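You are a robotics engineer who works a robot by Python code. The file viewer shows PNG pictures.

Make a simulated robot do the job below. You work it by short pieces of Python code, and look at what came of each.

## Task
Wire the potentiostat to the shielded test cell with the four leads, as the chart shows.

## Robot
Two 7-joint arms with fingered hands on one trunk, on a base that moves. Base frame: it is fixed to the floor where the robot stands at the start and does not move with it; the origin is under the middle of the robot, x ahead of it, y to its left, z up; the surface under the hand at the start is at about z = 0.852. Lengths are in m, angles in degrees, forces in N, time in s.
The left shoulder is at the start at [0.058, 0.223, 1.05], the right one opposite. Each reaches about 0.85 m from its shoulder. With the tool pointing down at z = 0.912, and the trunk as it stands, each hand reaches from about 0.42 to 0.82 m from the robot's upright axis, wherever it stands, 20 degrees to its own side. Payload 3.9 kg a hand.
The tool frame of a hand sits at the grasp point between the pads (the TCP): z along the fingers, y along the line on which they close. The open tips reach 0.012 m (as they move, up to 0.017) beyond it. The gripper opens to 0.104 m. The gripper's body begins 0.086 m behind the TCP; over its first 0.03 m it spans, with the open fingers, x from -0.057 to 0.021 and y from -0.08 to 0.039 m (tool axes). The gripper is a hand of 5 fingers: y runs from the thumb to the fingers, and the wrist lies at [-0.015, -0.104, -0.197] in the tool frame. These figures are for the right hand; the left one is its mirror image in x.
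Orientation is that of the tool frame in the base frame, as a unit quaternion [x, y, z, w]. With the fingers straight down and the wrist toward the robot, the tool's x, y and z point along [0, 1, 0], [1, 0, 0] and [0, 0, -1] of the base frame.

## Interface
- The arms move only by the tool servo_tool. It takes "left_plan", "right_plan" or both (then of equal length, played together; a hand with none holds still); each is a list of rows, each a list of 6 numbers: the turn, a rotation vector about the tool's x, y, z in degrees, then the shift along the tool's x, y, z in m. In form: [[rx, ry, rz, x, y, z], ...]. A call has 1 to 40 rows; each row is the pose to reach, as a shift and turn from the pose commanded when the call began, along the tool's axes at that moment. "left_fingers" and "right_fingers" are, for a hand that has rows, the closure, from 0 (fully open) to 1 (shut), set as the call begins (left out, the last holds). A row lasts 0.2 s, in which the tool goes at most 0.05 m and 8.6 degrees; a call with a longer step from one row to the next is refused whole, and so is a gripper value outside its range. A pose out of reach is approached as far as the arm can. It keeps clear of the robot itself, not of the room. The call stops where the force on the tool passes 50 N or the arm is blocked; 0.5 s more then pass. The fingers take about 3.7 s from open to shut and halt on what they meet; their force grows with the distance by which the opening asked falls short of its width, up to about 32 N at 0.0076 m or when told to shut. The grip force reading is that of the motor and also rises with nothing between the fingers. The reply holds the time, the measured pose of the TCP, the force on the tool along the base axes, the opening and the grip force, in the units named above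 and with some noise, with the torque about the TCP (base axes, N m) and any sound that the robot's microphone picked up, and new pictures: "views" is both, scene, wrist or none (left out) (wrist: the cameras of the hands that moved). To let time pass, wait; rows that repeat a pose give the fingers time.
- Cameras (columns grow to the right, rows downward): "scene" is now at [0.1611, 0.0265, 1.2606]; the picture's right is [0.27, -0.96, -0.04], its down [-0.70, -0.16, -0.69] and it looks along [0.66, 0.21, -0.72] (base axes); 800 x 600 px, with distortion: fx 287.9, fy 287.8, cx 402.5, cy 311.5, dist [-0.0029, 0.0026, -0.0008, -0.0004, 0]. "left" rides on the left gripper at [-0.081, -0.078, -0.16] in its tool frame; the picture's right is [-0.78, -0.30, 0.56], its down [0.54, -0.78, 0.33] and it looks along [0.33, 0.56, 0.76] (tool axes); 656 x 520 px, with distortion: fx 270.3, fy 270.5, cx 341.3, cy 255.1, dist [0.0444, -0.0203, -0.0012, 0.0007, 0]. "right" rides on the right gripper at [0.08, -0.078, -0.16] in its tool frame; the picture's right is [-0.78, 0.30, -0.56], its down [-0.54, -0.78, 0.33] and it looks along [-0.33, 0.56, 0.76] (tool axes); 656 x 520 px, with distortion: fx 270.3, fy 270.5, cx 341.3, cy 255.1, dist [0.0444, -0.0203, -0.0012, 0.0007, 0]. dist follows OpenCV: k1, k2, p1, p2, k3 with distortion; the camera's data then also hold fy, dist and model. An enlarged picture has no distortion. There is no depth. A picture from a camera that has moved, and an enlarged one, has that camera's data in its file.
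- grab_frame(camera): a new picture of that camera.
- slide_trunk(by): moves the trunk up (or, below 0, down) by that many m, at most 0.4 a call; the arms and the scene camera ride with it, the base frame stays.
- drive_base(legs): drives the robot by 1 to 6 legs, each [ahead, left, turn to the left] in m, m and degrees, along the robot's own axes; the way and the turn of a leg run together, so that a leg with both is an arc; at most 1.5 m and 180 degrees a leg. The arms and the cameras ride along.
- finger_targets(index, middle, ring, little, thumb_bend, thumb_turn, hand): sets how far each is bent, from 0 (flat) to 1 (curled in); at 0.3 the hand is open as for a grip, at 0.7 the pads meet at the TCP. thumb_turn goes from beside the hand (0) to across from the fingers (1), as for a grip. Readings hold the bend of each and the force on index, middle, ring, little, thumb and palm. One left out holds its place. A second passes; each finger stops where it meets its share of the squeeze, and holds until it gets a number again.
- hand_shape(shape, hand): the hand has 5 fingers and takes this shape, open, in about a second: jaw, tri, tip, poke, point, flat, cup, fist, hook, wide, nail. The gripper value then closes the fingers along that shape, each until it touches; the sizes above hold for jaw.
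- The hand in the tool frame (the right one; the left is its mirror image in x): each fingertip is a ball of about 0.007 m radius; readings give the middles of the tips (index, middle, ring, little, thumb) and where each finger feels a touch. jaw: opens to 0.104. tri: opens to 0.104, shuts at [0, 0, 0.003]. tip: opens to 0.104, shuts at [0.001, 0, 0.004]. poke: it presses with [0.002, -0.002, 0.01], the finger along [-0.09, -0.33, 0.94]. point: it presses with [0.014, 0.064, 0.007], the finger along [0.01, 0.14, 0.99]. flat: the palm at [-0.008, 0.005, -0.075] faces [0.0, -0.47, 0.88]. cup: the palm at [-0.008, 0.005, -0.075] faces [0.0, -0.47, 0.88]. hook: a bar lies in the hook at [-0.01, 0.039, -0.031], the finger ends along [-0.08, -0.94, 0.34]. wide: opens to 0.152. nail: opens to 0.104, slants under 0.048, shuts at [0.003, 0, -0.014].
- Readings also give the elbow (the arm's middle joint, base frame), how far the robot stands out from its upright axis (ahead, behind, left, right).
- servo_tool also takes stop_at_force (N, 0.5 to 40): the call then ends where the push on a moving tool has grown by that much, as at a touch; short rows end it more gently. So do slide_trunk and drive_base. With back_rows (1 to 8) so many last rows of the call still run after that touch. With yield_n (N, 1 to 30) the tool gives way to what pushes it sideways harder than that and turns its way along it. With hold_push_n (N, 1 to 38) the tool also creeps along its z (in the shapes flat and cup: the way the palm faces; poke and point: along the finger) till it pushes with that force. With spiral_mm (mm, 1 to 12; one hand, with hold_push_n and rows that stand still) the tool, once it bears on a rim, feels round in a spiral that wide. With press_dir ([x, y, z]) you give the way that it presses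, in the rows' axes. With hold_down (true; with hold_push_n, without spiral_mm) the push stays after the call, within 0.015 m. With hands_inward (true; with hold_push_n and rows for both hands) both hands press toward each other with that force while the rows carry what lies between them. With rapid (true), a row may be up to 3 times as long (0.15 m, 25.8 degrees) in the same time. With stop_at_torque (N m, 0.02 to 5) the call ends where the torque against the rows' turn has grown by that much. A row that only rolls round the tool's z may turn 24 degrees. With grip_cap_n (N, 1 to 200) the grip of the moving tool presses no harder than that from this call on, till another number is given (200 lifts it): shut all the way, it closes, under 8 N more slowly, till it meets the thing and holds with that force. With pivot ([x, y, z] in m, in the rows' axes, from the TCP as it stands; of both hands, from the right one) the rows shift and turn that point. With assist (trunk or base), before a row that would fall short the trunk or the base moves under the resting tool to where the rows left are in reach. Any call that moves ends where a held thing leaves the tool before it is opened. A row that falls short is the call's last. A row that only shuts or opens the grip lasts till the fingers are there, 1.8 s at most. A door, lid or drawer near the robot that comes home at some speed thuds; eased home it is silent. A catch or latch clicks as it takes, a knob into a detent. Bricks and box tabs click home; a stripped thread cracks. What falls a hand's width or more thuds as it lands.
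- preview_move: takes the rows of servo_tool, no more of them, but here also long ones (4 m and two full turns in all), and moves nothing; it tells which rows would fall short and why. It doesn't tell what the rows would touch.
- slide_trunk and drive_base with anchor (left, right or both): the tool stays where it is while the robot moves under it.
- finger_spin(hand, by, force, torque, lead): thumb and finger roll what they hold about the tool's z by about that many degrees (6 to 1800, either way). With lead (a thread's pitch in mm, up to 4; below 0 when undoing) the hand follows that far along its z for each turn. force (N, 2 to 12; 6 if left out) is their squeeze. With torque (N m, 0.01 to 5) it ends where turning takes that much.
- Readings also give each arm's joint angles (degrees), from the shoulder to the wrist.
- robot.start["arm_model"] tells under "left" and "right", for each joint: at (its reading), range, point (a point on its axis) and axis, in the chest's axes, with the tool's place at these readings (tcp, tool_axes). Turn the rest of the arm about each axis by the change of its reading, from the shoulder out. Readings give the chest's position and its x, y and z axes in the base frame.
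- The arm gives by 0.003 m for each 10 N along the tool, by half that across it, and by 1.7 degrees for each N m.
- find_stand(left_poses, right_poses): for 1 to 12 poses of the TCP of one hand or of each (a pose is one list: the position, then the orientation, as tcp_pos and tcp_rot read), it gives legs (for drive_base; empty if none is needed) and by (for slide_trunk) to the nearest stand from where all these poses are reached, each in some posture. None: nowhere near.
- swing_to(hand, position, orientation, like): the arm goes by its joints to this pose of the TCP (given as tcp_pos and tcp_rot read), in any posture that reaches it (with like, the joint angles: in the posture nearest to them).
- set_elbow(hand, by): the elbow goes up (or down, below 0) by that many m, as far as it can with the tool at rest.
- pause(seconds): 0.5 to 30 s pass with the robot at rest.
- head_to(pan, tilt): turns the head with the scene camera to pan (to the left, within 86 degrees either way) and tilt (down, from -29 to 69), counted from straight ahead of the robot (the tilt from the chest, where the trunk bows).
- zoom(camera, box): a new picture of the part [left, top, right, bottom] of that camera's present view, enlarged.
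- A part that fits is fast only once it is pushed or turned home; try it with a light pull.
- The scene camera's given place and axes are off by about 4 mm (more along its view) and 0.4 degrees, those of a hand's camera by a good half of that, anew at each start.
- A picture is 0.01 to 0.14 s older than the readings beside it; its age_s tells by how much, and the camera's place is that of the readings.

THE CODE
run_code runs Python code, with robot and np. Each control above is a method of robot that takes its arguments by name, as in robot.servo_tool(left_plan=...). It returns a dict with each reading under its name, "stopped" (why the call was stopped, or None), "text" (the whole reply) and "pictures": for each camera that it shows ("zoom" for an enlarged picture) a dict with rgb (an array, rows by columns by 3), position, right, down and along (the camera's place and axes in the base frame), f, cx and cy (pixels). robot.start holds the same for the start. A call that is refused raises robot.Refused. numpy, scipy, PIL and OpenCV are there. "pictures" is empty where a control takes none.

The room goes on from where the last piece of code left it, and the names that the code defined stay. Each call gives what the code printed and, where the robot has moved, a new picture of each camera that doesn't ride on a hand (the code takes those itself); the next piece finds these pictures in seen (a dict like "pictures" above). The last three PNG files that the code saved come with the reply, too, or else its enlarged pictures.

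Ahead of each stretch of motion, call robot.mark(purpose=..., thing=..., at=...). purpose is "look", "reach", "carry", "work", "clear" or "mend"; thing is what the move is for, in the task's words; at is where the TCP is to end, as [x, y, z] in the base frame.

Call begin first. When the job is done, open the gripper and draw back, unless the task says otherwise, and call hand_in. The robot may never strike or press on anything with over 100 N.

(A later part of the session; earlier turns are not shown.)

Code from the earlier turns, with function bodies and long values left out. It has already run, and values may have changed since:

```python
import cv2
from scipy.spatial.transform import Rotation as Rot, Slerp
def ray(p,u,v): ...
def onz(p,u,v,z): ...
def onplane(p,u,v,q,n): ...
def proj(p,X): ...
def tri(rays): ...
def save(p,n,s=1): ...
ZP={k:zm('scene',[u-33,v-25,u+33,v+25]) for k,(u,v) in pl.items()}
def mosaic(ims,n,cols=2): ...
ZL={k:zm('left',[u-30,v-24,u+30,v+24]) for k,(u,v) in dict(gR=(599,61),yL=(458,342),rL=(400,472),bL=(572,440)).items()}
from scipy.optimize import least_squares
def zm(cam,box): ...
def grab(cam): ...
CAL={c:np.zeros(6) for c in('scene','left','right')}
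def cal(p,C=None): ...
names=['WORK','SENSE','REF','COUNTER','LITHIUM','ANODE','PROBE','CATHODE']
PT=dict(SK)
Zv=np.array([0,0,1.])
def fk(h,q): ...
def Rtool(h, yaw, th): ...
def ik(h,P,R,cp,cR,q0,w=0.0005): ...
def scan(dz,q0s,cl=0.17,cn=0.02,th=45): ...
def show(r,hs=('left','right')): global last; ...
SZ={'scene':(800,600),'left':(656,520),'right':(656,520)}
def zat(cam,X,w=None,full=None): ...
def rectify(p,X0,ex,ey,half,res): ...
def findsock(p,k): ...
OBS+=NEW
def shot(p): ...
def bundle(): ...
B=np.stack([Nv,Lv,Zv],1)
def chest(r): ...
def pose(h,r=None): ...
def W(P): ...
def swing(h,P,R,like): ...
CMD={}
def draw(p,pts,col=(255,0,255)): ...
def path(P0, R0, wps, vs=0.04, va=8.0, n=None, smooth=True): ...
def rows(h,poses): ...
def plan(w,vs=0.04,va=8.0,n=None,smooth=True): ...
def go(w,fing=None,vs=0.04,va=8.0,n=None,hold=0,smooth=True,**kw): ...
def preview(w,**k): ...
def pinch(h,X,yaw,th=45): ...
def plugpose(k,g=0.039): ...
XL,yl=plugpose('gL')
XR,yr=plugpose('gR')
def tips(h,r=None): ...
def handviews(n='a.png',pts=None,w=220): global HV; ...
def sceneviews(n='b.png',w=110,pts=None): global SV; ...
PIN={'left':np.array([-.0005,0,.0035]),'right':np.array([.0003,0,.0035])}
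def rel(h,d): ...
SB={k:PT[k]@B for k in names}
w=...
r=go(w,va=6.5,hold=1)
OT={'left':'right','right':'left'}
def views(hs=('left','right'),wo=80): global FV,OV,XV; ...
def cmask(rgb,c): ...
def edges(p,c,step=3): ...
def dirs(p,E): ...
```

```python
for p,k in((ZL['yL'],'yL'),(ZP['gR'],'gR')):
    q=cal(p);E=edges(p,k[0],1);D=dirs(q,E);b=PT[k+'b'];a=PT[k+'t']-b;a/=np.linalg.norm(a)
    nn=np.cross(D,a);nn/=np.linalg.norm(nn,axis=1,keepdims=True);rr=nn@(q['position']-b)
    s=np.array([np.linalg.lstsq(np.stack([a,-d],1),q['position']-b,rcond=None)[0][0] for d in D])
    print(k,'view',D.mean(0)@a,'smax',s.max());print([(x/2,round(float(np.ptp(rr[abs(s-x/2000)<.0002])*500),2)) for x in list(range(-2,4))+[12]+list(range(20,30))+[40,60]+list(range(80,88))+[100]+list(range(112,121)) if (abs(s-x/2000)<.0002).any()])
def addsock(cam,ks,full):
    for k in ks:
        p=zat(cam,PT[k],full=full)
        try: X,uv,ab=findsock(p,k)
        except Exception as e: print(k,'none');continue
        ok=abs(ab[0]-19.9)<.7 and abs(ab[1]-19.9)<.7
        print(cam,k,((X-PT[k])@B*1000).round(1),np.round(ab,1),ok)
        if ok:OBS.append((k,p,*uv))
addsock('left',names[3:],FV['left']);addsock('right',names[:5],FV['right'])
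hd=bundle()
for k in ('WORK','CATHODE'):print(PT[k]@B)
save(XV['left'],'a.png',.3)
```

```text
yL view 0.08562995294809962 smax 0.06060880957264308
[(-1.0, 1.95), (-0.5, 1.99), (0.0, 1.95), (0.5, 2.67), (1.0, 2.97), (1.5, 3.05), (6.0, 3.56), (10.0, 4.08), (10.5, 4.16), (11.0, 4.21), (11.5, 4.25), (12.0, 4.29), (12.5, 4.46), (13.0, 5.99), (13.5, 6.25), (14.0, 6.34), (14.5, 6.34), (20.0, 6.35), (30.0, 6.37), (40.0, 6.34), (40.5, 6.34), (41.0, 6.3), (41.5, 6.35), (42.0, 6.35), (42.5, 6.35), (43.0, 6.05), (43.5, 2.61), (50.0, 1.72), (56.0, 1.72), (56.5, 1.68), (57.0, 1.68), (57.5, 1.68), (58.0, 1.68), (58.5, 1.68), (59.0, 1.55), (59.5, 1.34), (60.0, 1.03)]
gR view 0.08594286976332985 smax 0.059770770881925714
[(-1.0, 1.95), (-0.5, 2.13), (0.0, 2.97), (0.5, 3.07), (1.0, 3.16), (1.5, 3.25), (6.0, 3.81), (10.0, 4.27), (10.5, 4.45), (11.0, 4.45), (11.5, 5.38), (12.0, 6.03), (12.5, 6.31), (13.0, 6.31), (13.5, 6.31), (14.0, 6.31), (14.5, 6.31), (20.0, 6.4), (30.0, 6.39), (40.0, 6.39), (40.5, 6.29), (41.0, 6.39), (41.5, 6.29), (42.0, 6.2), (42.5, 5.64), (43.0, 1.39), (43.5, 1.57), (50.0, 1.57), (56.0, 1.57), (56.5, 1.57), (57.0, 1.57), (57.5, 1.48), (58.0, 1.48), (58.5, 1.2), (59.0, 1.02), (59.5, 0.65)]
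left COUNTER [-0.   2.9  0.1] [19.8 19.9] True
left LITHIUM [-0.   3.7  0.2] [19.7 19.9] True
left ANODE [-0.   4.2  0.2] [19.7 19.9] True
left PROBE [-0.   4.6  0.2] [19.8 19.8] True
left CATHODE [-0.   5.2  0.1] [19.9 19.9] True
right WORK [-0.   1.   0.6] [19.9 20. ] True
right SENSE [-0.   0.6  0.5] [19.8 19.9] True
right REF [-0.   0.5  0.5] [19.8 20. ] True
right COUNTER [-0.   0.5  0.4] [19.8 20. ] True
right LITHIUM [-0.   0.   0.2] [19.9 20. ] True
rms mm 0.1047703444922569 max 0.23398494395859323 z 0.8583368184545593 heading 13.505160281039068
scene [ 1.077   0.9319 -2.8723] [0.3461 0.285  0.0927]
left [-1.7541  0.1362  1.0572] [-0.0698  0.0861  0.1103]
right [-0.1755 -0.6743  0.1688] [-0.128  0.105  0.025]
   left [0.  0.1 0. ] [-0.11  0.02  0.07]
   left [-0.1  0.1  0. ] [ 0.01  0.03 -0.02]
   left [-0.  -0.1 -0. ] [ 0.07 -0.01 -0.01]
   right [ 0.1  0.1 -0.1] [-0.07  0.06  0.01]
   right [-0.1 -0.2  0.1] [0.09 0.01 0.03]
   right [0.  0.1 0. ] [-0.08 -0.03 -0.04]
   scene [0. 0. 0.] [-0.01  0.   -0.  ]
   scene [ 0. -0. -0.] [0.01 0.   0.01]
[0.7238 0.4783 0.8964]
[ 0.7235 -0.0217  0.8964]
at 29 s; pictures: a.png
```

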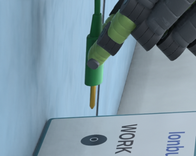

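```python
Nv=np.array([np.cos(hd),np.sin(hd),0]);Lv=np.array([-np.sin(hd),np.cos(hd),0]);Bn=np.stack([Nv,Lv,Zv],1)
for h in CMD: CMD[h]=(Bn.T@B@CMD[h][0],Bn.T@B@CMD[h][1])
B=Bn;SB={k:PT[k]@B for k in names}
SHOT={}
def cal(p,C=None):
    c=CAL[p['cam']]+(SHOT.get(shot(p),0) if C is None else C)
    M=np.stack([p['right'],p['down'],p['along']],1);M2=M@Rot.from_rotvec(c[3:]).as_matrix()
    q=dict(p);q['position']=p['position']+M@c[:3];q['right'],q['down'],q['along']=M2.T
    return q
def refine(full,free):
    cam=full['cam'];ob=[];SHOT.pop(shot(full),None)
    for k in free:
        u,v=proj(cal(full),PT[k])[0]
        if not(8<u<SZ[cam][0]-8 and 8<v<SZ[cam][1]-8):continue
        p=zat(cam,PT[k],full=full)
        try:X,uv,ab=findsock(p,k)
        except Exception:continue
        if abs(ab[0]-19.9)<.5 and abs(ab[1]-19.9)<.5:ob.append((k,p,uv))
    if not ob: print(cam,'no sockets seen');return
    def f(x):
        r=[]
        for k,p,uv in ob:
            o,d=ray(cal(p,x),*uv);r+=list(np.cross(PT[k]-o,d)/.0001)
        return np.array(r+list(x[:3]/.0004)+list(x[3:]/.002))
    s=least_squares(f,np.zeros(6),x_scale=.001);SHOT[shot(full)]=s.x
    print(cam,'refined on',[o[0] for o in ob],(s.x[:3]*1000).round(1),np.degrees(s.x[3:]).round(2),'res',np.abs(s.fun[:-6]).max().round(1)*.1)
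PS=np.array([0,3,6,9,11.9,12,12.4,13.3,18,23,28,33,38,42,42.1,46,50,54,58,59,60])/1000
PR=np.array([2.95,3.33,3.7,4.08,4.45,5.3,6.1,6.42,6.42,6.42,6.42,6.42,6.42,6.42,1.72,1.72,1.72,1.72,1.72,1.2,.6])/1000
ang=np.linspace(0,2*np.pi,40,endpoint=False)
def axis(yaw,pit): return np.array([np.cos(pit)*np.cos(yaw),np.cos(pit)*np.sin(yaw),np.sin(pit)])
def hulls(q,T,a):
    e1=np.cross(a,Zv);e1/=np.linalg.norm(e1);e2=np.cross(a,e1);circ=np.cos(ang)[:,None]*e1+np.sin(ang)[:,None]*e2;out=[]
    for idx in([0,4],[5,6,7,13],[14,18,20]):
        X=np.vstack([T+(PS[i]-.06)*a+PR[i]*circ for i in idx])@B.T-q['position']
        uv=np.stack([X@q['right'],X@q['down']],1)/(X@q['along'])[:,None]*q['f']+[q['cx'],q['cy']]
        out.append(uv[cv2.convexHull(uv.astype(np.float32),returnPoints=False)[:,0]])
    return out
def sd(H,E):
    e=np.roll(H,-1,0)-H;nn=np.stack([e[:,1],-e[:,0]],1);nn/=np.linalg.norm(nn,axis=1,keepdims=True)+1e-12
    if ((H.mean(0)-H)*nn).sum(1).mean()>0:nn=-nn
    return (E@nn.T-(H*nn).sum(1)).max(1)
def fitplug(ps,c,T0,yaw0=0,name=None):
    qs=[cal(p) for p in ps];Es=[edges(p,c,2) for p in ps]
    sc=[np.dot(B@T0-q['position'],q['along'])/q['f']*1000 for q in qs]
    def f(x):
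        a=axis(x[3]/30,x[4]/30);T=x[:3]/1000+.039*a
        return np.concatenate([(np.min([sd(H,E) for H in hulls(q,T,a)],0)+.5)*s for q,E,s in zip(qs,Es,sc)])
    y0=np.radians(yaw0);x00=np.concatenate([(T0-.039*axis(y0,0))*1000,[y0*30,0]]);best=None;rng=np.random.default_rng(0)
    for tr in range(8):
        x=x00+(rng.normal(size=5)*1.3 if tr else 0)
        for fs in (1.0,.3,.1): s=least_squares(f,x,loss='arctan',f_scale=fs,diff_step=None,max_nfev=25);x=s.x
        if best is None or s.cost<best.cost:best=s
    x=best.x;a=axis(x[3]/30,x[4]/30);T=x[:3]/1000+.039*a;ims=[];i0=0;cnt=[]
    for p,q,E in zip(ps,qs,Es):
        im=p['rgb'].copy();inl=np.abs(best.fun[i0:i0+len(E)])<.2;i0+=len(E);cnt.append(int(inl.sum()))
        for H in hulls(q,T,a):cv2.polylines(im,[(H*8).astype(np.int32)],True,(255,0,255) if c!='r' else (0,255,255),1,cv2.LINE_AA,3)
        ims.append(cv2.resize(im,(656,521)))
    print('plug tip',T,'yaw %.1f pitch %.1f'%(np.degrees(x[3]/30),np.degrees(x[4]/30)),'inliers',cnt)
    return T,a,ims
FREE=list(names);FIT={}
def measure(c,tg,hs=('left','right')):
    views(hs)
    for h in OT:refine(FV[h],FREE)
    ims=[]
    for h in hs:
        P,R=pose(h);a0=R@Rtool(h,0,45).T@np.array([1,0,0.]);T,a,im=fitplug([OV[h],XV[h]],c,P+R@PIN[h]+.039*a0);ims+=im;FIT[h]=(T,a)
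        print(h,'tip - socket mm',((T-SB[tg[h]])*1000).round(1),'tip in tool',(R.T@(T-P)*1000).round(1))
    mosaic(ims,'a.png')
TG={'left':'WORK','right':'CATHODE'}
measure('g',TG)
```

```text
left refined on ['COUNTER', 'LITHIUM', 'ANODE', 'PROBE', 'CATHODE'] [-0.  -0.2  0. ] [ 0.06 -0.01 -0.02] res 0.08000000000000002
right refined on ['WORK', 'SENSE', 'REF', 'COUNTER', 'LITHIUM'] [0.  0.2 0. ] [-0.07 -0.02 -0.04] res 0.04000000000000001
plug tip [0.7018 0.483  0.8934] yaw 3.5 pitch -0.1 inliers [293, 146]
left tip - socket mm [-21.7   4.3  -3. ] tip in tool [24.8 -4.1 34. ]
plug tip [ 0.7032 -0.0248  0.8924] yaw -5.0 pitch 0.1 inliers [248, 142]
right tip - socket mm [-20.3  -3.5  -4. ] tip in tool [-23.6  -2.8  33.8]
at 29 s; pictures: a.png
```

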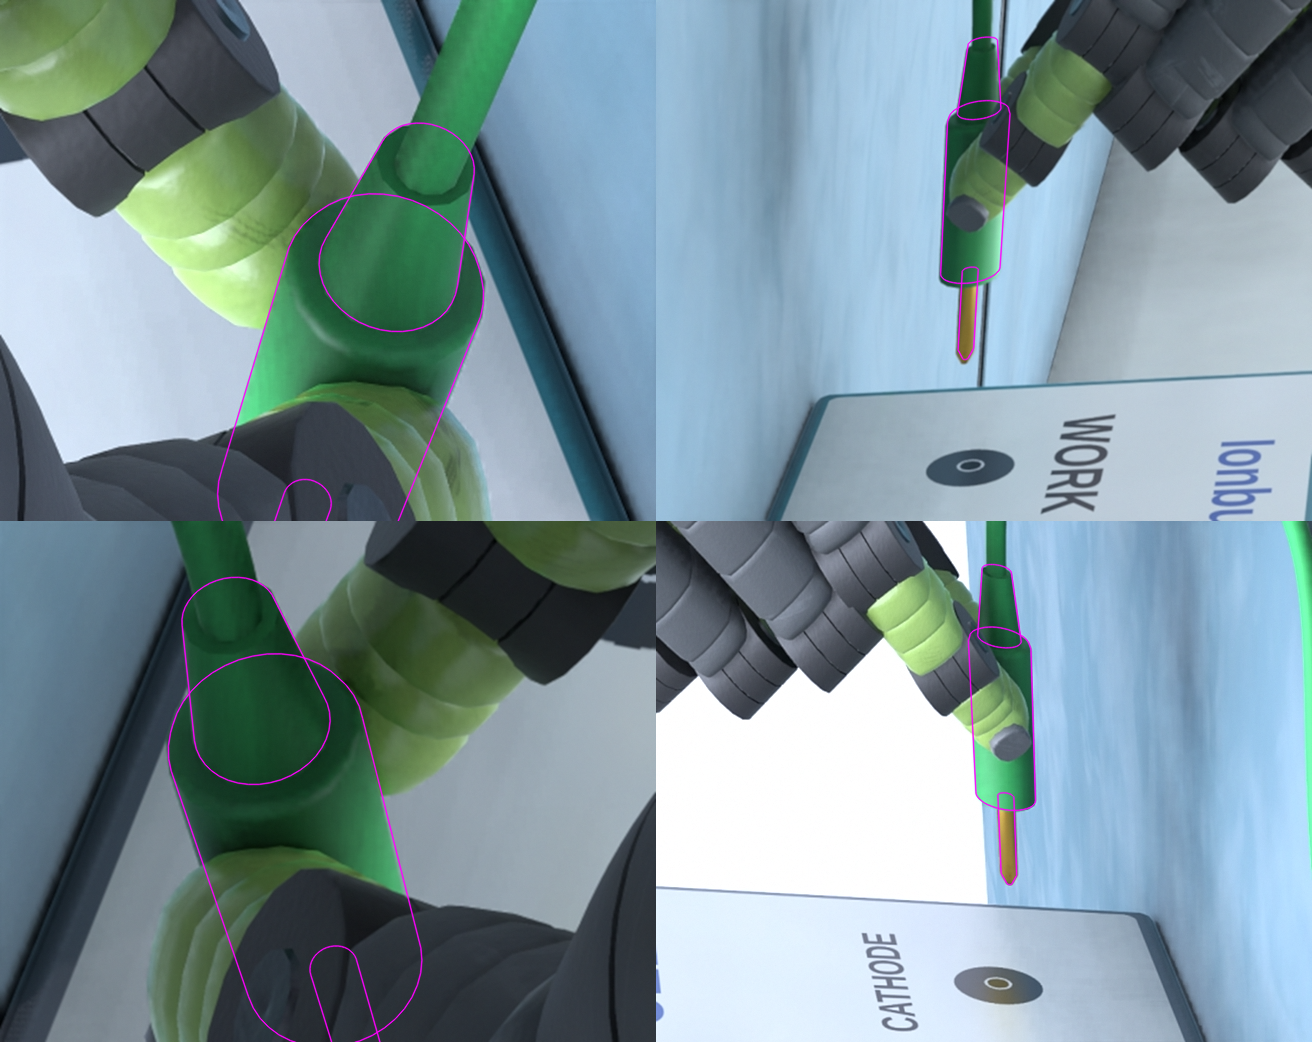

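```python
def aligned(h,k,gap,rot=True):
    T,a=FIT[h];ax=np.cross(a,[1,0,0]);D=Rot.from_rotvec(ax*(1 if rot else 0)).as_matrix()
    P,R=CMD[h];return SB[k]-[gap,0,0]+D@(P-T),D@R
r=go({h:[aligned(h,TG[h],.003)] for h in OT},n=3,hold=1)
measure('g',TG)
```

```text
t 30.6 stopped: None {}
left P [0.6808 0.4755 0.9031] F [ 0.2 -0.5  0.7] w 0.0055 gf 14.3 [13.1, 0.0, 0.0, 0.1, 12.7, 0.1] q [70.6, 46.3, -64.6, 51.9, 121.1, -54.0, -123.9] elb [0.25 0.58 1.08]
right P [ 0.6792 -0.0231  0.903 ] F [0.4 0.  0.3] w 0.0064 gf 14.8 [13.4, 0.0, 0.1, 0.0, 13.4, 0.1] q [77.9, 36.8, -82.4, 66.4, 113.8, -35.5, -101.3] elb [ 0.29 -0.27  1.09]
   left err mm [-0.4 -1.3  0.9] deg [-0.   0.1 -0.1]
   right err mm [-0.8 -1.6 -0.2] deg [0.2 0.3 0. ]
   extra {'left_touch': [[-0.0018, 0.0046, 0.005], None, None, None, [-0.0016, -0.0086, 0.0037]], 'right_touch': [[0.0027, 0.0073, 0.0048], None, None, None, [-0.0004, -0.0063, 0.003]], "left joints allow a turn about the tool's z of": [100.0, -360.0], "right joints allow a turn about the tool's z of": [340.0, -150.0]}
left refined on ['COUNTER', 'LITHIUM', 'ANODE', 'PROBE'] [0.1 0.3 0. ] [-0.05 -0.06 -0.08] res 0.05
right refined on ['SENSE', 'REF', 'COUNTER', 'LITHIUM'] [ 0.2 -0.4 -0. ] [ 0.11 -0.   -0.07] res 0.06999999999999999
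plug tip [0.7216 0.4776 0.8968] yaw -0.3 pitch -0.1 inliers [285, 157]
left tip - socket mm [-1.9 -1.1  0.4] tip in tool [24.3 -4.7 33.2]
plug tip [ 0.7199 -0.013   0.895 ] yaw 13.0 pitch -2.6 inliers [243, 184]
right tip - socket mm [-3.7  8.3 -1.4] tip in tool [-23.8   6.3  34.8]
at 31 s; pictures: scene, a.png
```

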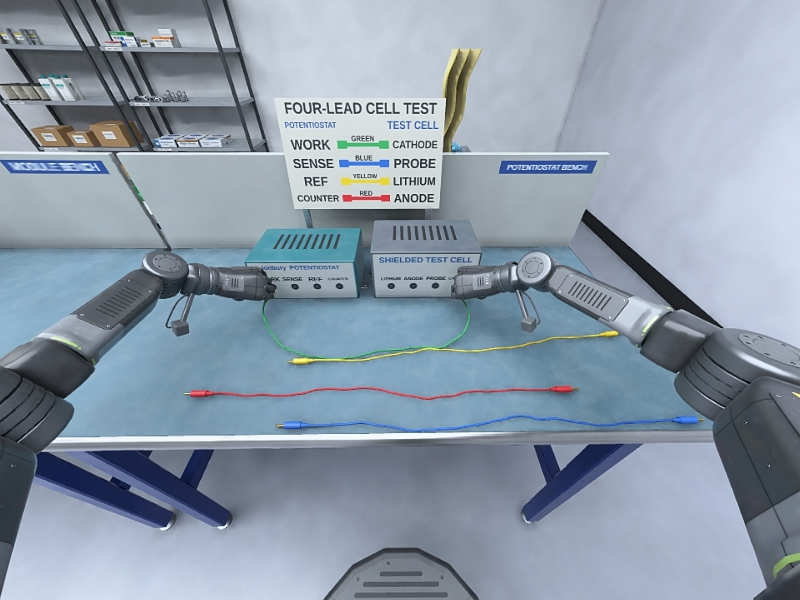

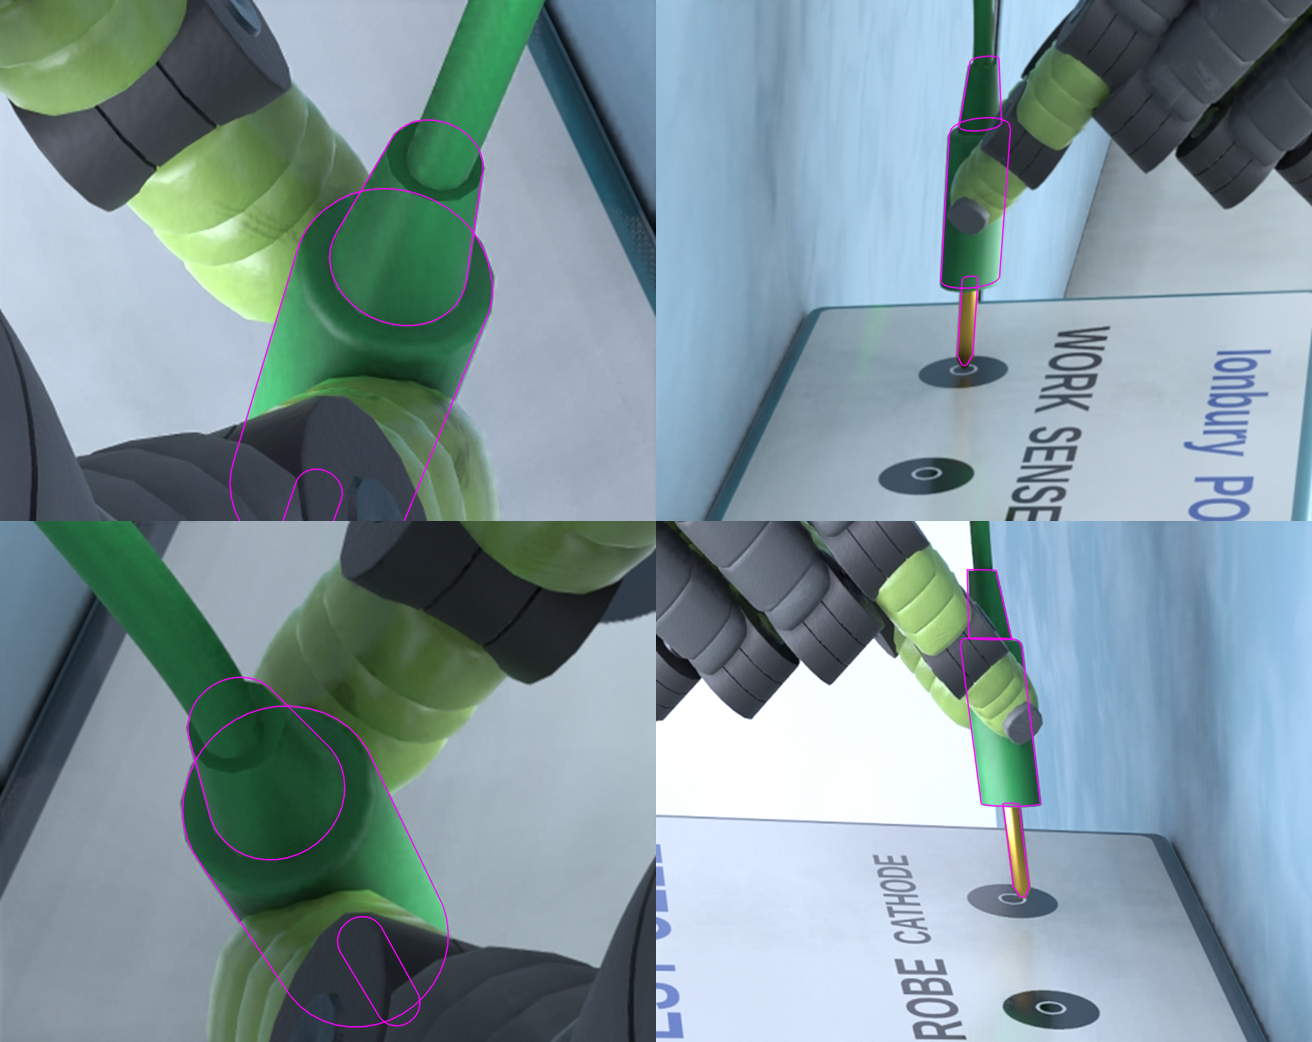

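```python
for h in OT:print(r[h+'_fingertips'],r[h+'_bend'])
handviews('b.png',w=120)
save(zm('scene',[250,280,490,400]),'c.png')
r2=robot.grab_frame(camera='right');print(r2['text'][:600])
```

```text
[[-0.0017, 0.0075, 0.0042], [0.008, -0.0025, -0.0588], [0.025, -0.004, -0.0646], [0.0369, -0.0052, -0.0696], [-0.0011, -0.0126, 0.0024]] [0.68, 1.0, 1.0, 1.0, 0.66, 1.0]
[[0.003, 0.0108, 0.0039], [-0.0085, -0.0021, -0.0593], [-0.0247, -0.0038, -0.066], [-0.0368, -0.0057, -0.0708], [-0.0024, -0.0095, 0.0009]] [0.67, 1.0, 1.0, 1.0, 0.68, 1.0]
taken
at 31 s; pictures: b.png, c.png
```

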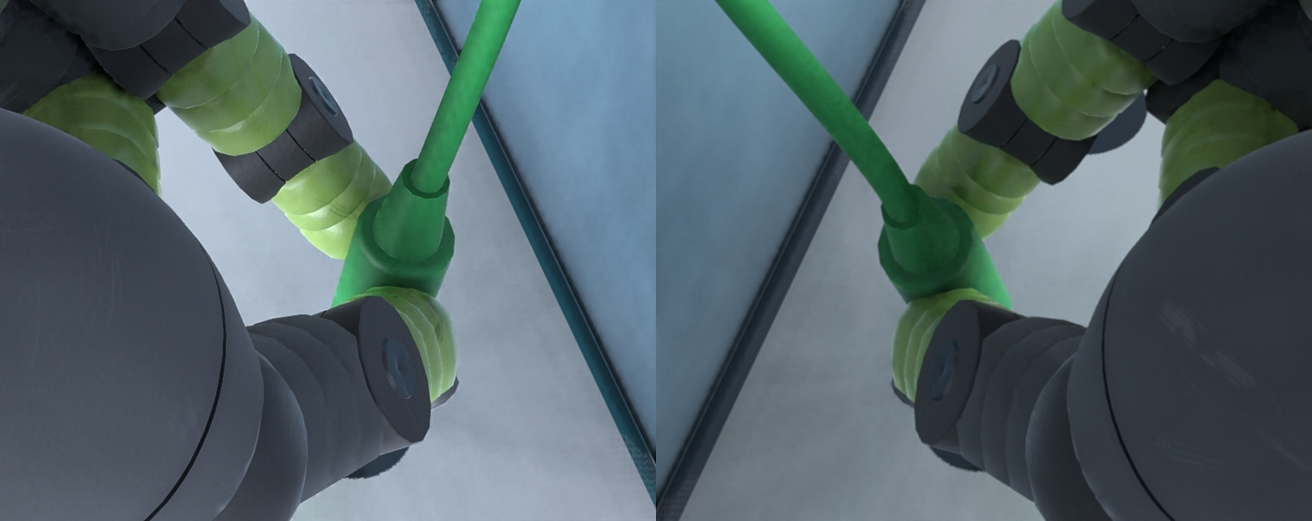

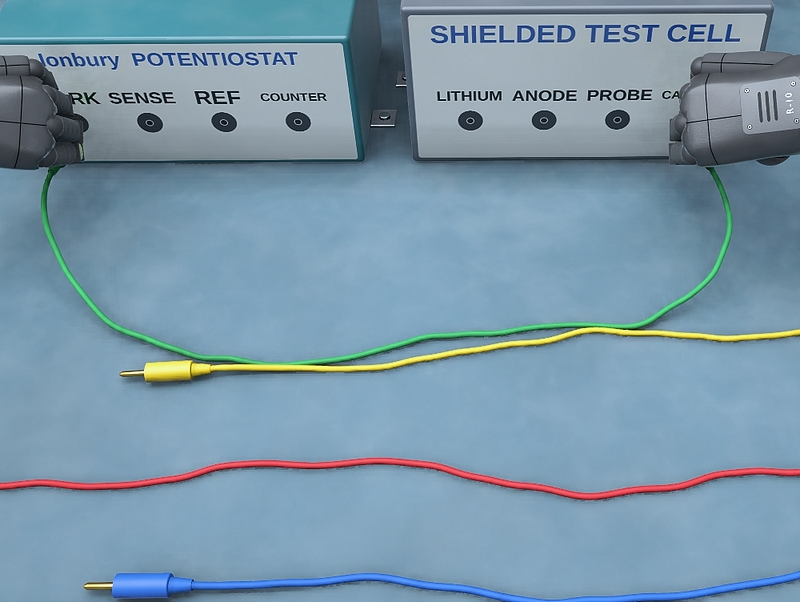

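```python
robot.mark(purpose='work',thing='green lead',at=W(SB['WORK']-[.025,0,-.006]))
r=go({'left':[aligned('left','WORK',.001),aligned('left','WORK',-.005)],'right':[aligned('right','CATHODE',.003)]},n=6,hold=2,stop_at_force=5)
for h in OT:print(r[h+'_fingertips'][::4])
measure('g',TG)
```

```text
t 32.4 stopped: None {}
left P [0.6865 0.4765 0.9021] F [-1.3 -0.2 -0.5] w 0.006 gf 14.3 [13.6, 0.1, 0.0, 0.1, 13.4, 0.1] q [71.2, 44.6, -64.3, 48.8, 121.0, -55.0, -125.1] elb [0.26 0.58 1.07]
right P [ 0.6793 -0.0214  0.902 ] F [ 0.5 -0.4  1. ] w 0.0073 gf 13.9 [12.0, 0.0, 0.1, 0.0, 12.1, 0.0] q [86.9, 38.3, -100.3, 76.4, 89.1, -17.9, -61.4] elb [ 0.29 -0.27  1.13]
   left err mm [-1.7 -1.1  0.4] deg [-0.   0.2 -0.4]
   right err mm [-0.2 -0.9 -0.7] deg [-0.   0.3  0.6]
   extra {'left_mean force': [-1.7, -0.16, 0.02], 'left_touch': [[-0.0025, 0.0034, 0.0047], None, None, None, [-0.0021, -0.0078, 0.004]], 'right_mean force': [0.72, 0.03, 0.13], 'right_touch': [[0.0031, 0.0058, 0.0049], None, None, None, [0.0044, -0.0066, 0.0045]], "left joints allow a turn about the tool's z of": [90.0, -360.0], "right joints allow a turn about the tool's z of": [0.0, -180.0]}
[[-0.0017, 0.0075, 0.0042], [-0.0011, -0.0126, 0.0024]]
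[[0.0034, 0.0102, 0.0036], [0.0042, -0.0113, 0.0028]]
left refined on ['COUNTER', 'LITHIUM', 'ANODE', 'PROBE', 'CATHODE'] [0.5 0.2 0.1] [ 0.05 -0.   -0.2 ] res 0.15000000000000002
right refined on ['SENSE', 'REF', 'COUNTER', 'LITHIUM', 'ANODE'] [ 0.5 -0.1 -0.2] [ 0.04  0.09 -0.16] res 0.05
plug tip [0.7278 0.4789 0.8964] yaw 0.5 pitch 1.0 inliers [288, 104]
left tip - socket mm [ 4.2  0.2 -0. ] tip in tool [25.  -5.  33.1]
plug tip [ 0.7179 -0.0302  0.8927] yaw -13.5 pitch -1.4 inliers [245, 138]
right tip - socket mm [-5.6 -9.  -3.7] tip in tool [-20.   -3.9  35.3]
at 32 s; pictures: scene, a.png
```

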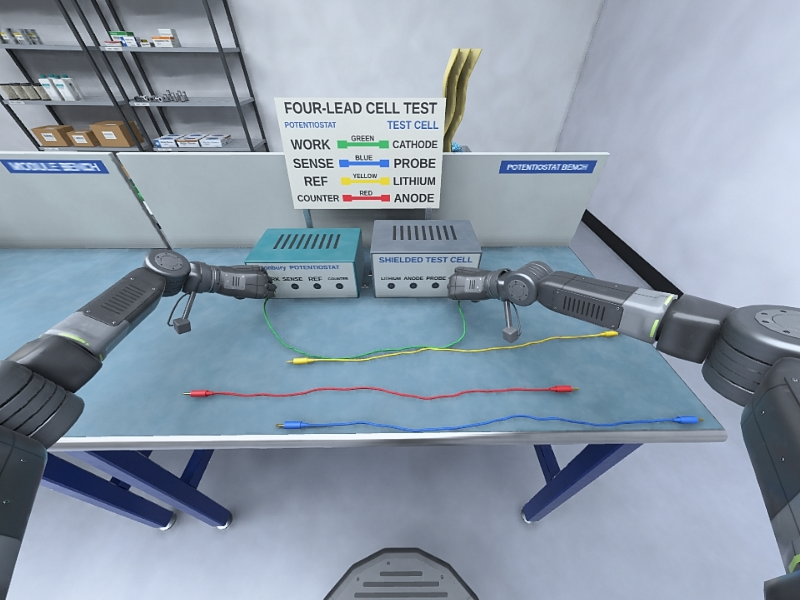

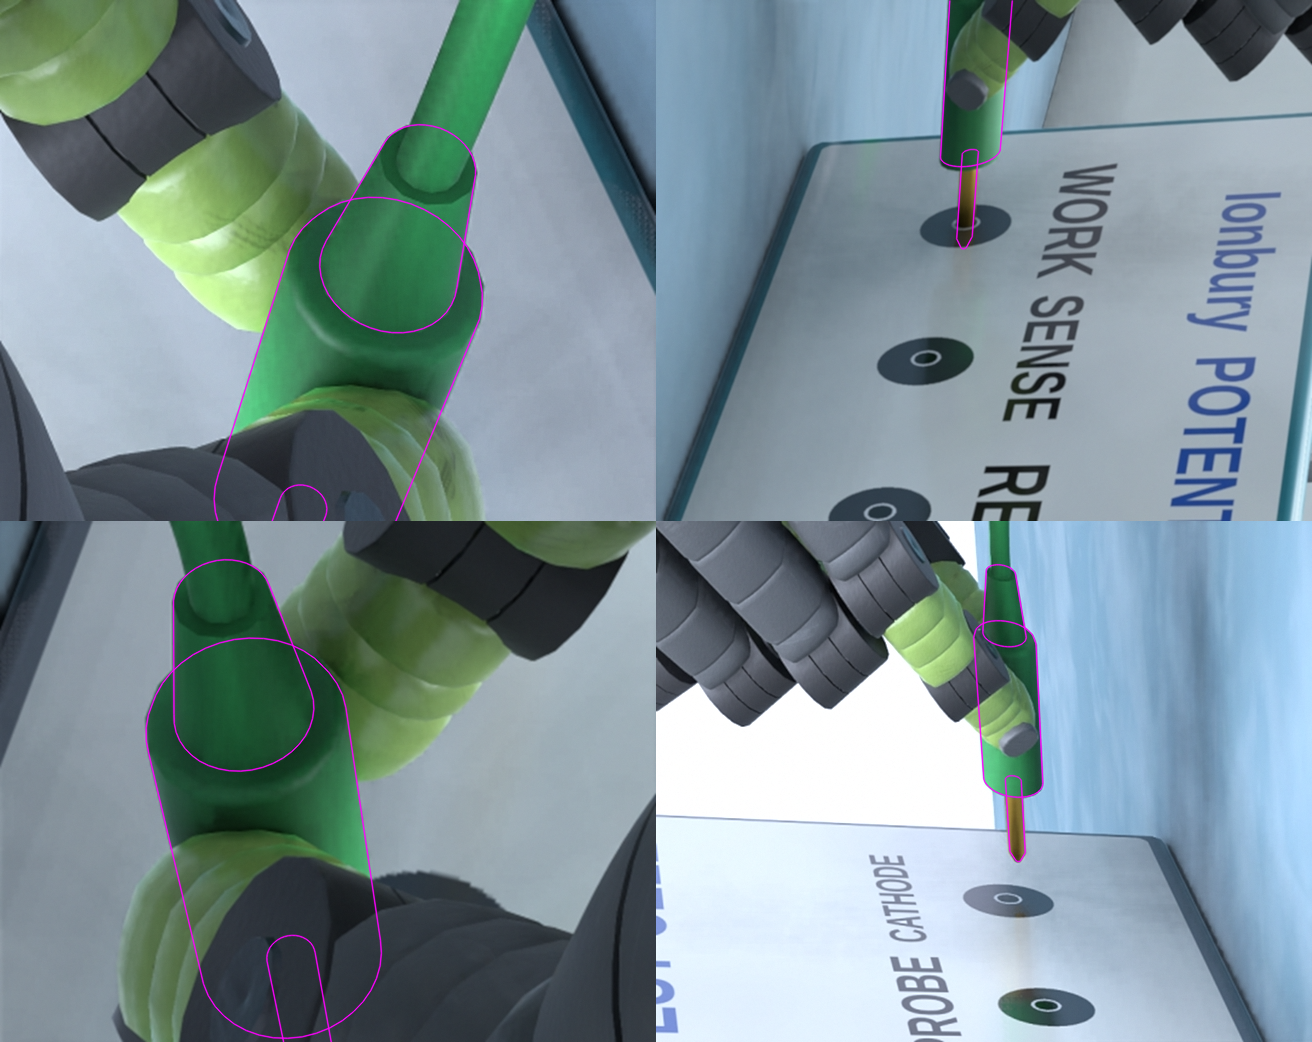

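```python
r=go({'left':[rel('left',[.016,0,0])]},n=8,hold=2,stop_at_force=15)
for h in OT:print(r[h+'_fingertips'][::4],r[h+'_finger forces'])
measure('g',TG)
```

```text
t 34.7 stopped: None {'heard': 'snap'}
left P [0.6998 0.4773 0.9042] F [-9.7  1.7  2.3] w 0.0049 gf 32.0 [29.0, 0.1, 0.0, 0.1, 30.7, 0.0] q [73.1, 40.2, -63.6, 40.6, 120.8, -58.0, -128.1] elb [0.28 0.56 1.08]
   left err mm [-4.3 -0.3  2.5] deg [ 0.1  0.3 -0.3]
   extra {'left_mean force': [-9.74, -1.16, 1.9], 'left_touch': [[-0.002, 0.0038, 0.0046], None, None, None, [-0.0024, -0.0063, 0.0031]], 'right_mean force': [-0.02, 0.07, -0.64], 'right_touch': [[0.002, 0.0058, 0.0052], None, None, None, [0.0027, -0.0056, 0.0051]], "left joints allow a turn about the tool's z of": [70.0, -360.0], 'heard': 'snap'}
[[-0.0017, 0.0075, 0.0042], [-0.0014, -0.0112, 0.0017]] [29.0, 0.1, 0.0, 0.1, 30.7, 0.0]
[[0.001, 0.01, 0.0046], [0.0021, -0.0111, 0.0026]] [12.9, 0.1, 0.0, 0.0, 12.5, 0.0]
left refined on ['REF', 'COUNTER', 'LITHIUM', 'ANODE', 'PROBE'] [-0.5  0.5 -0. ] [-0.1  -0.25 -0.05] res 0.04000000000000001
right refined on ['SENSE', 'REF', 'COUNTER', 'LITHIUM', 'ANODE'] [-0.2  1.1 -0.2] [-0.09 -0.06 -0.14] res 0.1
plug tip [0.7397 0.4796 0.8968] yaw 1.1 pitch 0.9 inliers [268, 109]
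left tip - socket mm [16.2  0.9  0.4] tip in tool [22.9 -4.7 33.3]
plug tip [ 0.7191 -0.0304  0.8967] yaw -14.5 pitch 2.2 inliers [268, 195]
right tip - socket mm [-4.5 -9.2  0.2] tip in tool [-23.7  -3.9  35.6]
at 35 s; pictures: scene, a.png
```

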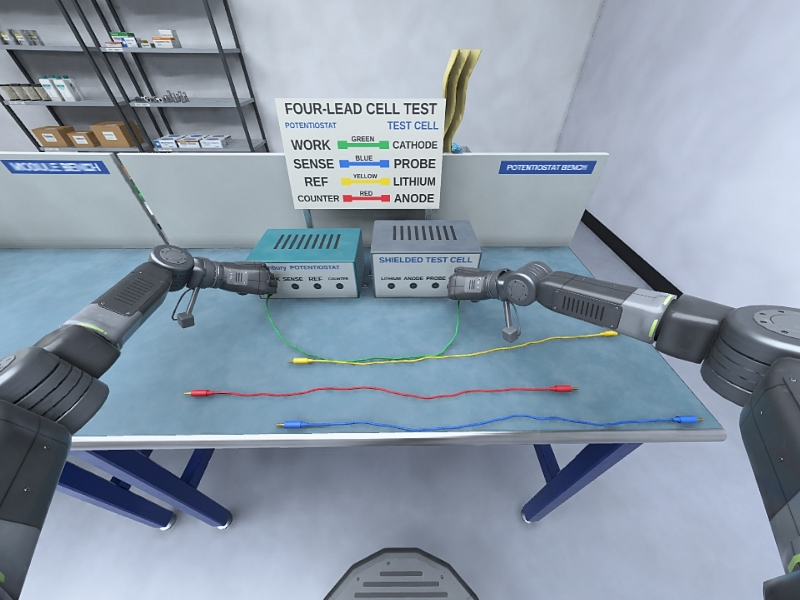

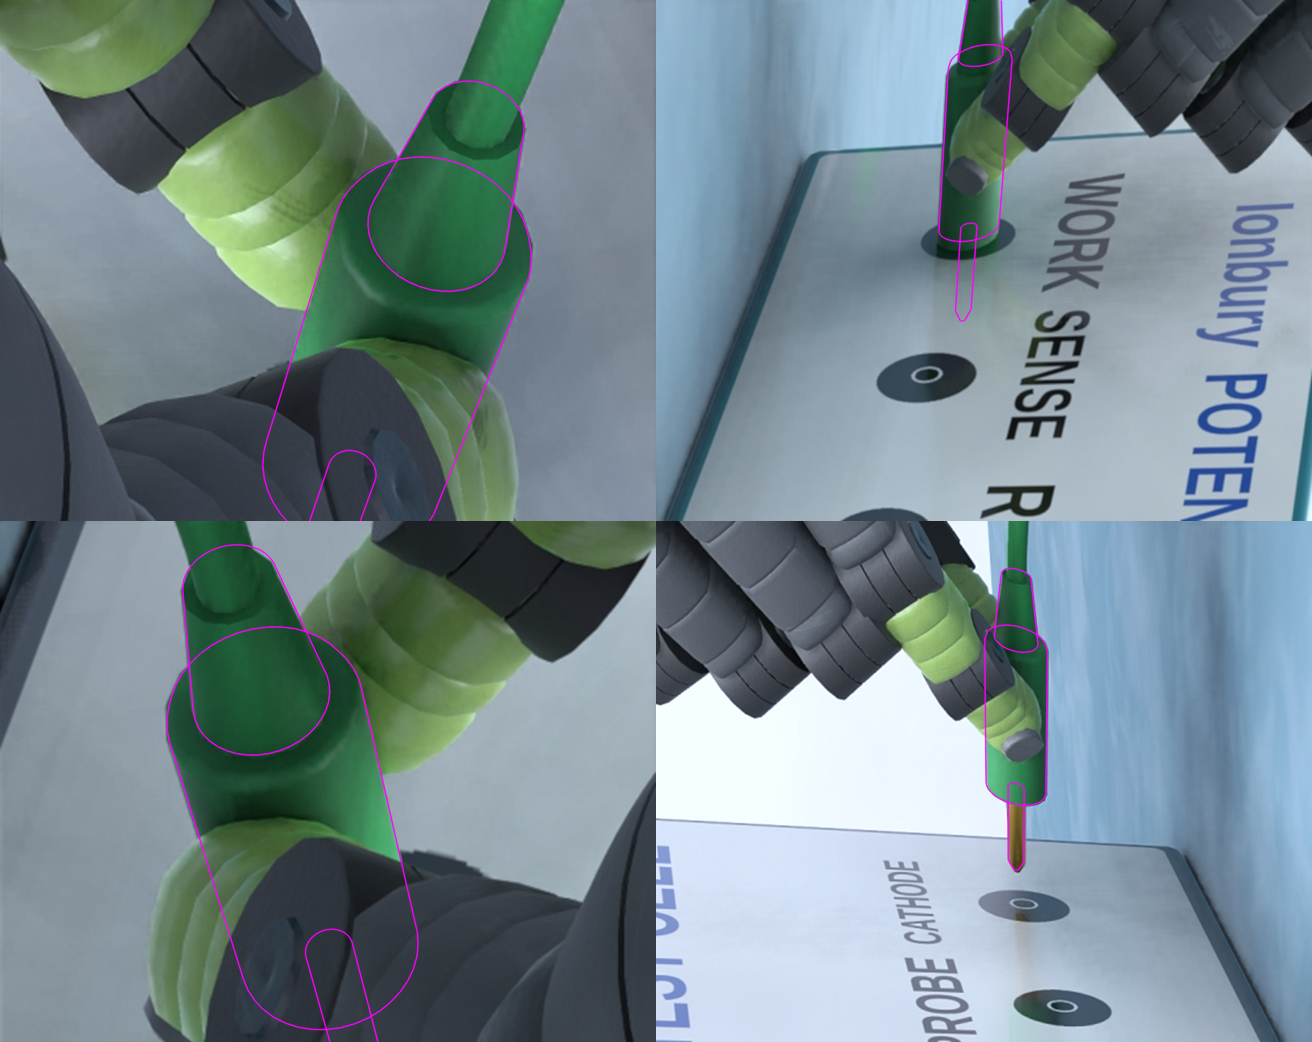

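```python
FREE.remove('WORK')
r=go({'left':[rel('left',[-.004,0,0])]},n=2,hold=2)
for h in OT:print(r[h+'_fingertips'][::4],r[h+'_finger forces'])
measure('g',TG)
```

```text
t 36.1 stopped: None {}
left P [0.7001 0.4772 0.9026] F [-1.5  0.8 -0.4] w 0.0049 gf 15.2 [12.6, 0.0, 0.1, 0.0, 13.6, 0.0] q [72.5, 41.3, -63.5, 42.7, 120.7, -57.1, -127.4] elb [0.27 0.56 1.08]
   left err mm [-0.  -0.4  0.9] deg [-0.1  0.1 -0.2]
   extra {'left_mean force': [-1.51, 0.73, -0.1], 'left_touch': [[-0.0022, 0.0038, 0.0038], None, None, None, [-0.0006, -0.0083, 0.004]], 'right_mean force': [-0.06, 0.16, -0.33], 'right_touch': [[0.0016, 0.0061, 0.0055], None, None, None, [0.0025, -0.0054, 0.0043]], "left joints allow a turn about the tool's z of": [80.0, -360.0]}
[[-0.0017, 0.0075, 0.0042], [-0.0003, -0.0137, 0.0034]] [12.6, 0.0, 0.1, 0.0, 13.6, 0.0]
[[0.001, 0.01, 0.0046], [0.0007, -0.0103, 0.0033]] [13.4, 0.1, 0.0, 0.0, 12.7, 0.0]
left refined on ['REF', 'COUNTER', 'LITHIUM', 'ANODE', 'PROBE'] [0.  0.5 0. ] [-0.05 -0.07 -0.03] res 0.06999999999999999
right refined on ['SENSE', 'REF', 'COUNTER', 'LITHIUM', 'ANODE'] [ 0.3  0.5 -0.4] [ 0.09  0.13 -0.11] res 0.12
plug tip [0.7401 0.4794 0.8968] yaw 0.2 pitch 0.9 inliers [273, 105]
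left tip - socket mm [16.6  0.7  0.4] tip in tool [24.  -4.6 32.3]
plug tip [ 0.7202 -0.0292  0.8968] yaw -12.2 pitch 2.3 inliers [239, 182]
right tip - socket mm [-3.3 -7.9  0.4] tip in tool [-24.1  -3.6  34. ]
at 36 s; pictures: scene, a.png
```

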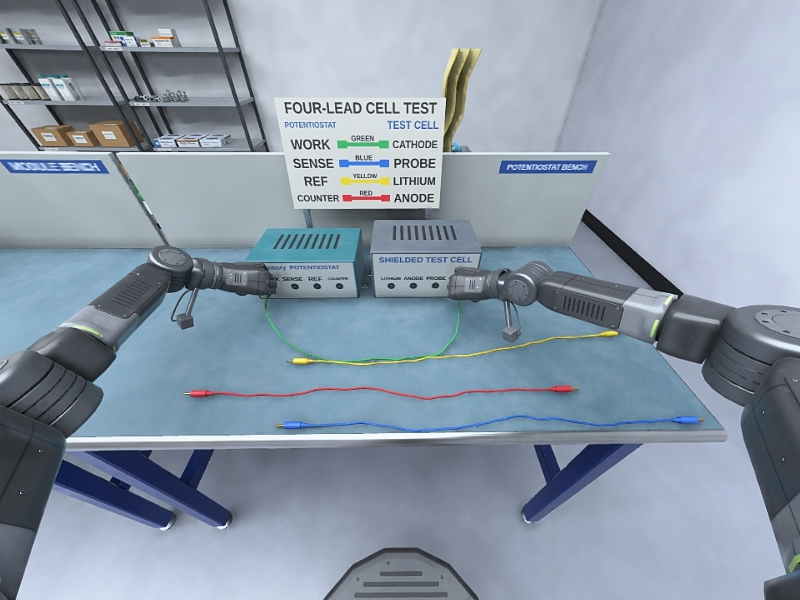

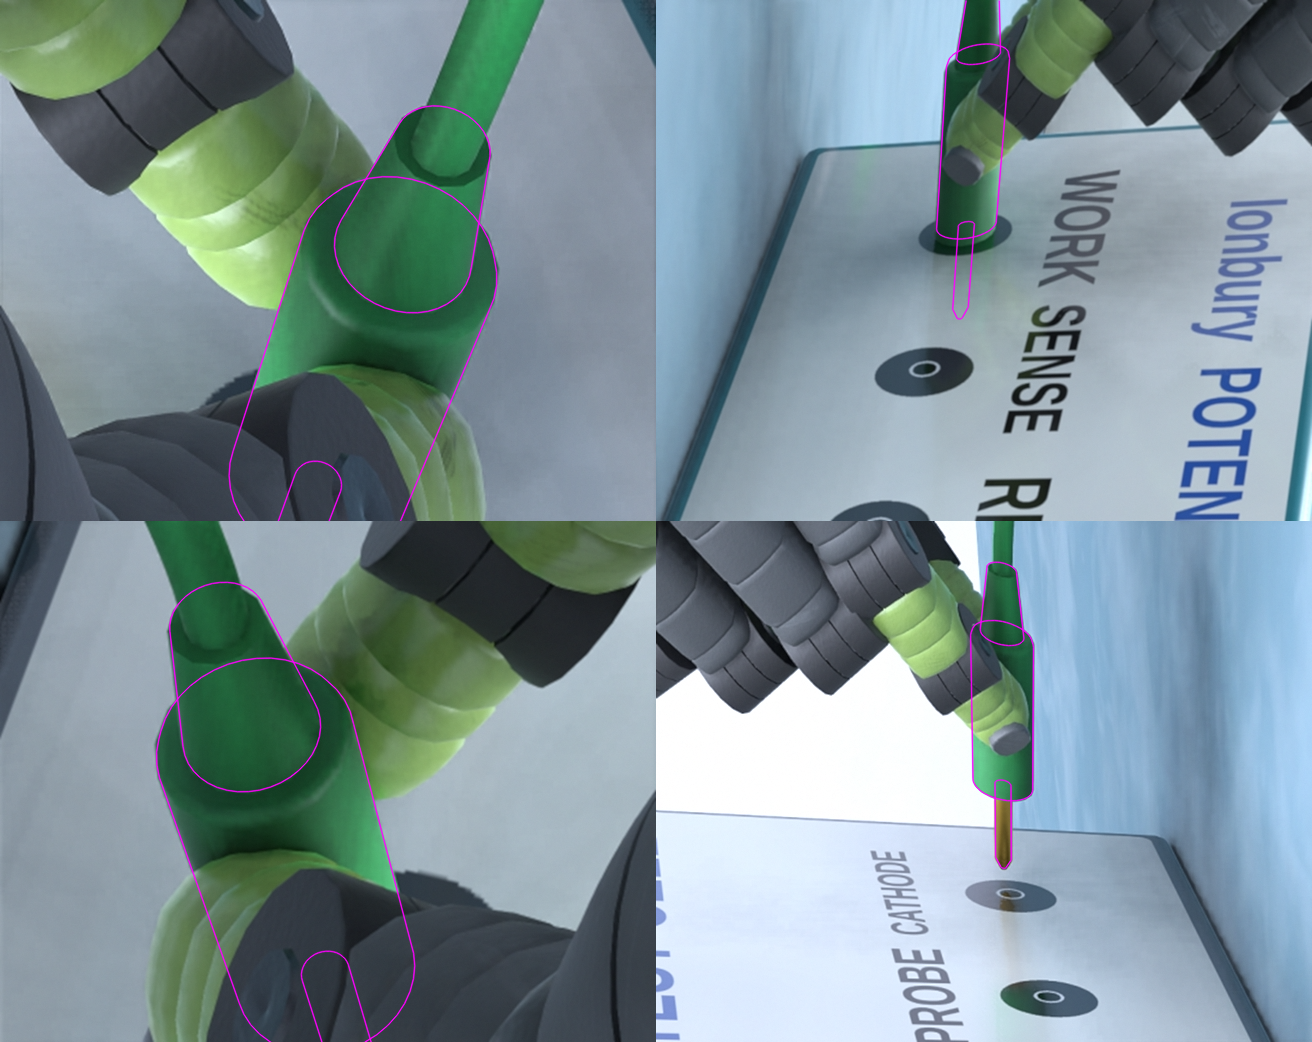

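```python
r=go({'left':[rel('left',[-.002,0,0])],'right':[aligned('right','CATHODE',.003)]},n=4,hold=2)
for h in OT:print(r[h+'_fingertips'][::4],r[h+'_finger forces'])
measure('g',TG)
save(zat('right',PT['WORK'],30),'b.png')
```

```text
t 38.5 stopped: stopped in row 6 (right hand): the held thing left the tool; the commanded pose is now the measured one {}
left P [0.699  0.475  0.9071] F [ 1.5 -1.8  4.3] w 0.0047 gf 29.7 [0.0, 0.0, 0.0, 0.0, 0.0, 0.0] q [72.7, 41.5, -63.4, 43.3, 120.7, -57.1, -127.1] elb [0.27 0.57 1.07]
right P [ 0.6808 -0.0228  0.9041] F [-0.6 -0.1  0. ] w 0.0001 gf 20.7 [0.0, 0.1, 0.1, 0.0, 0.1, 0.1] q [79.3, 37.4, -85.1, 67.6, 114.9, -33.2, -100.5] elb [ 0.29 -0.27  1.1 ]
   left err mm [ 0.8 -2.6  5.4] deg [-0.  -0.  -0.4]
   right err mm [ 1.6 -1.4  0.2] deg [0.3 0.1 0. ]
   extra {'left_mean force': [1.57, 1.64, 1.49], 'right_mean force': [0.27, 0.09, -0.38], "left joints allow a turn about the tool's z of": [80.0, -360.0], "right joints allow a turn about the tool's z of": [340.0, -170.0], 'stopped in row 6 (right hand)': 'the held thing left the tool; the commanded pose is now the measured one'}
[[-0.0025, 0.0009, 0.0004], [0.0034, -0.005, -0.0002]] [0.0, 0.0, 0.0, 0.0, 0.0, 0.0]
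[[0.0026, 0.0031, 0.0025], [-0.0043, -0.0043, 0.0026]] [0.0, 0.1, 0.1, 0.0, 0.1, 0.1]
left refined on ['REF', 'COUNTER', 'LITHIUM', 'ANODE', 'PROBE', 'CATHODE'] [-0.1  1.1 -0. ] [-0.05 -0.12  0.05] res 0.09000000000000001
right refined on ['SENSE', 'REF', 'COUNTER', 'LITHIUM'] [ 0.9  1.1 -0.3] [-0.09  0.28 -0.23] res 0.15000000000000002
plug tip [0.7234 0.478  0.9007] yaw 18.4 pitch -5.7 inliers [111, 24]
left tip - socket mm [-0.2 -0.7  4.3] tip in tool [12.5 -4.5 21.7]
Traceback (most recent call last):
  File "code33", line 4, in <module>
    measure('g',TG)
    ~~~~~~~^^^^^^^^
  File "code27", line 67, in measure
    P,R=pose(h);a0=R@Rtool(h,0,45).T@np.array([1,0,0.]);T,a,im=fitplug([OV[h],XV[h]],c,P+R@PIN[h]+.039*a0);ims+=im;FIT[h]=(T,a)
                                                               ~~~~~~~^^^^^^^^^^^^^^^^^^^^^^^^^^^^^^^^^^^^
  File "code27", line 44, in fitplug
    qs=[cal(p) for p in ps];Es=[edges(p,c,2) for p in ps]
                                ~~~~~^^^^^^^
  File "code25", line 10, in edges
    E=np.vstack([k[::step,0] for k in cs if len(k)>40]).astype(float);Hh,Ww=m.shape
      ~~~~~~~~~^^^^^^^^^^^^^^^^^^^^^^^^^^^^^^^^^^^^^^^^
ValueError: need at least one array to concatenate
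at 39 s; pictures: scene, 259_zoom.png, 260_zoom.png, 261_zoom.png
```

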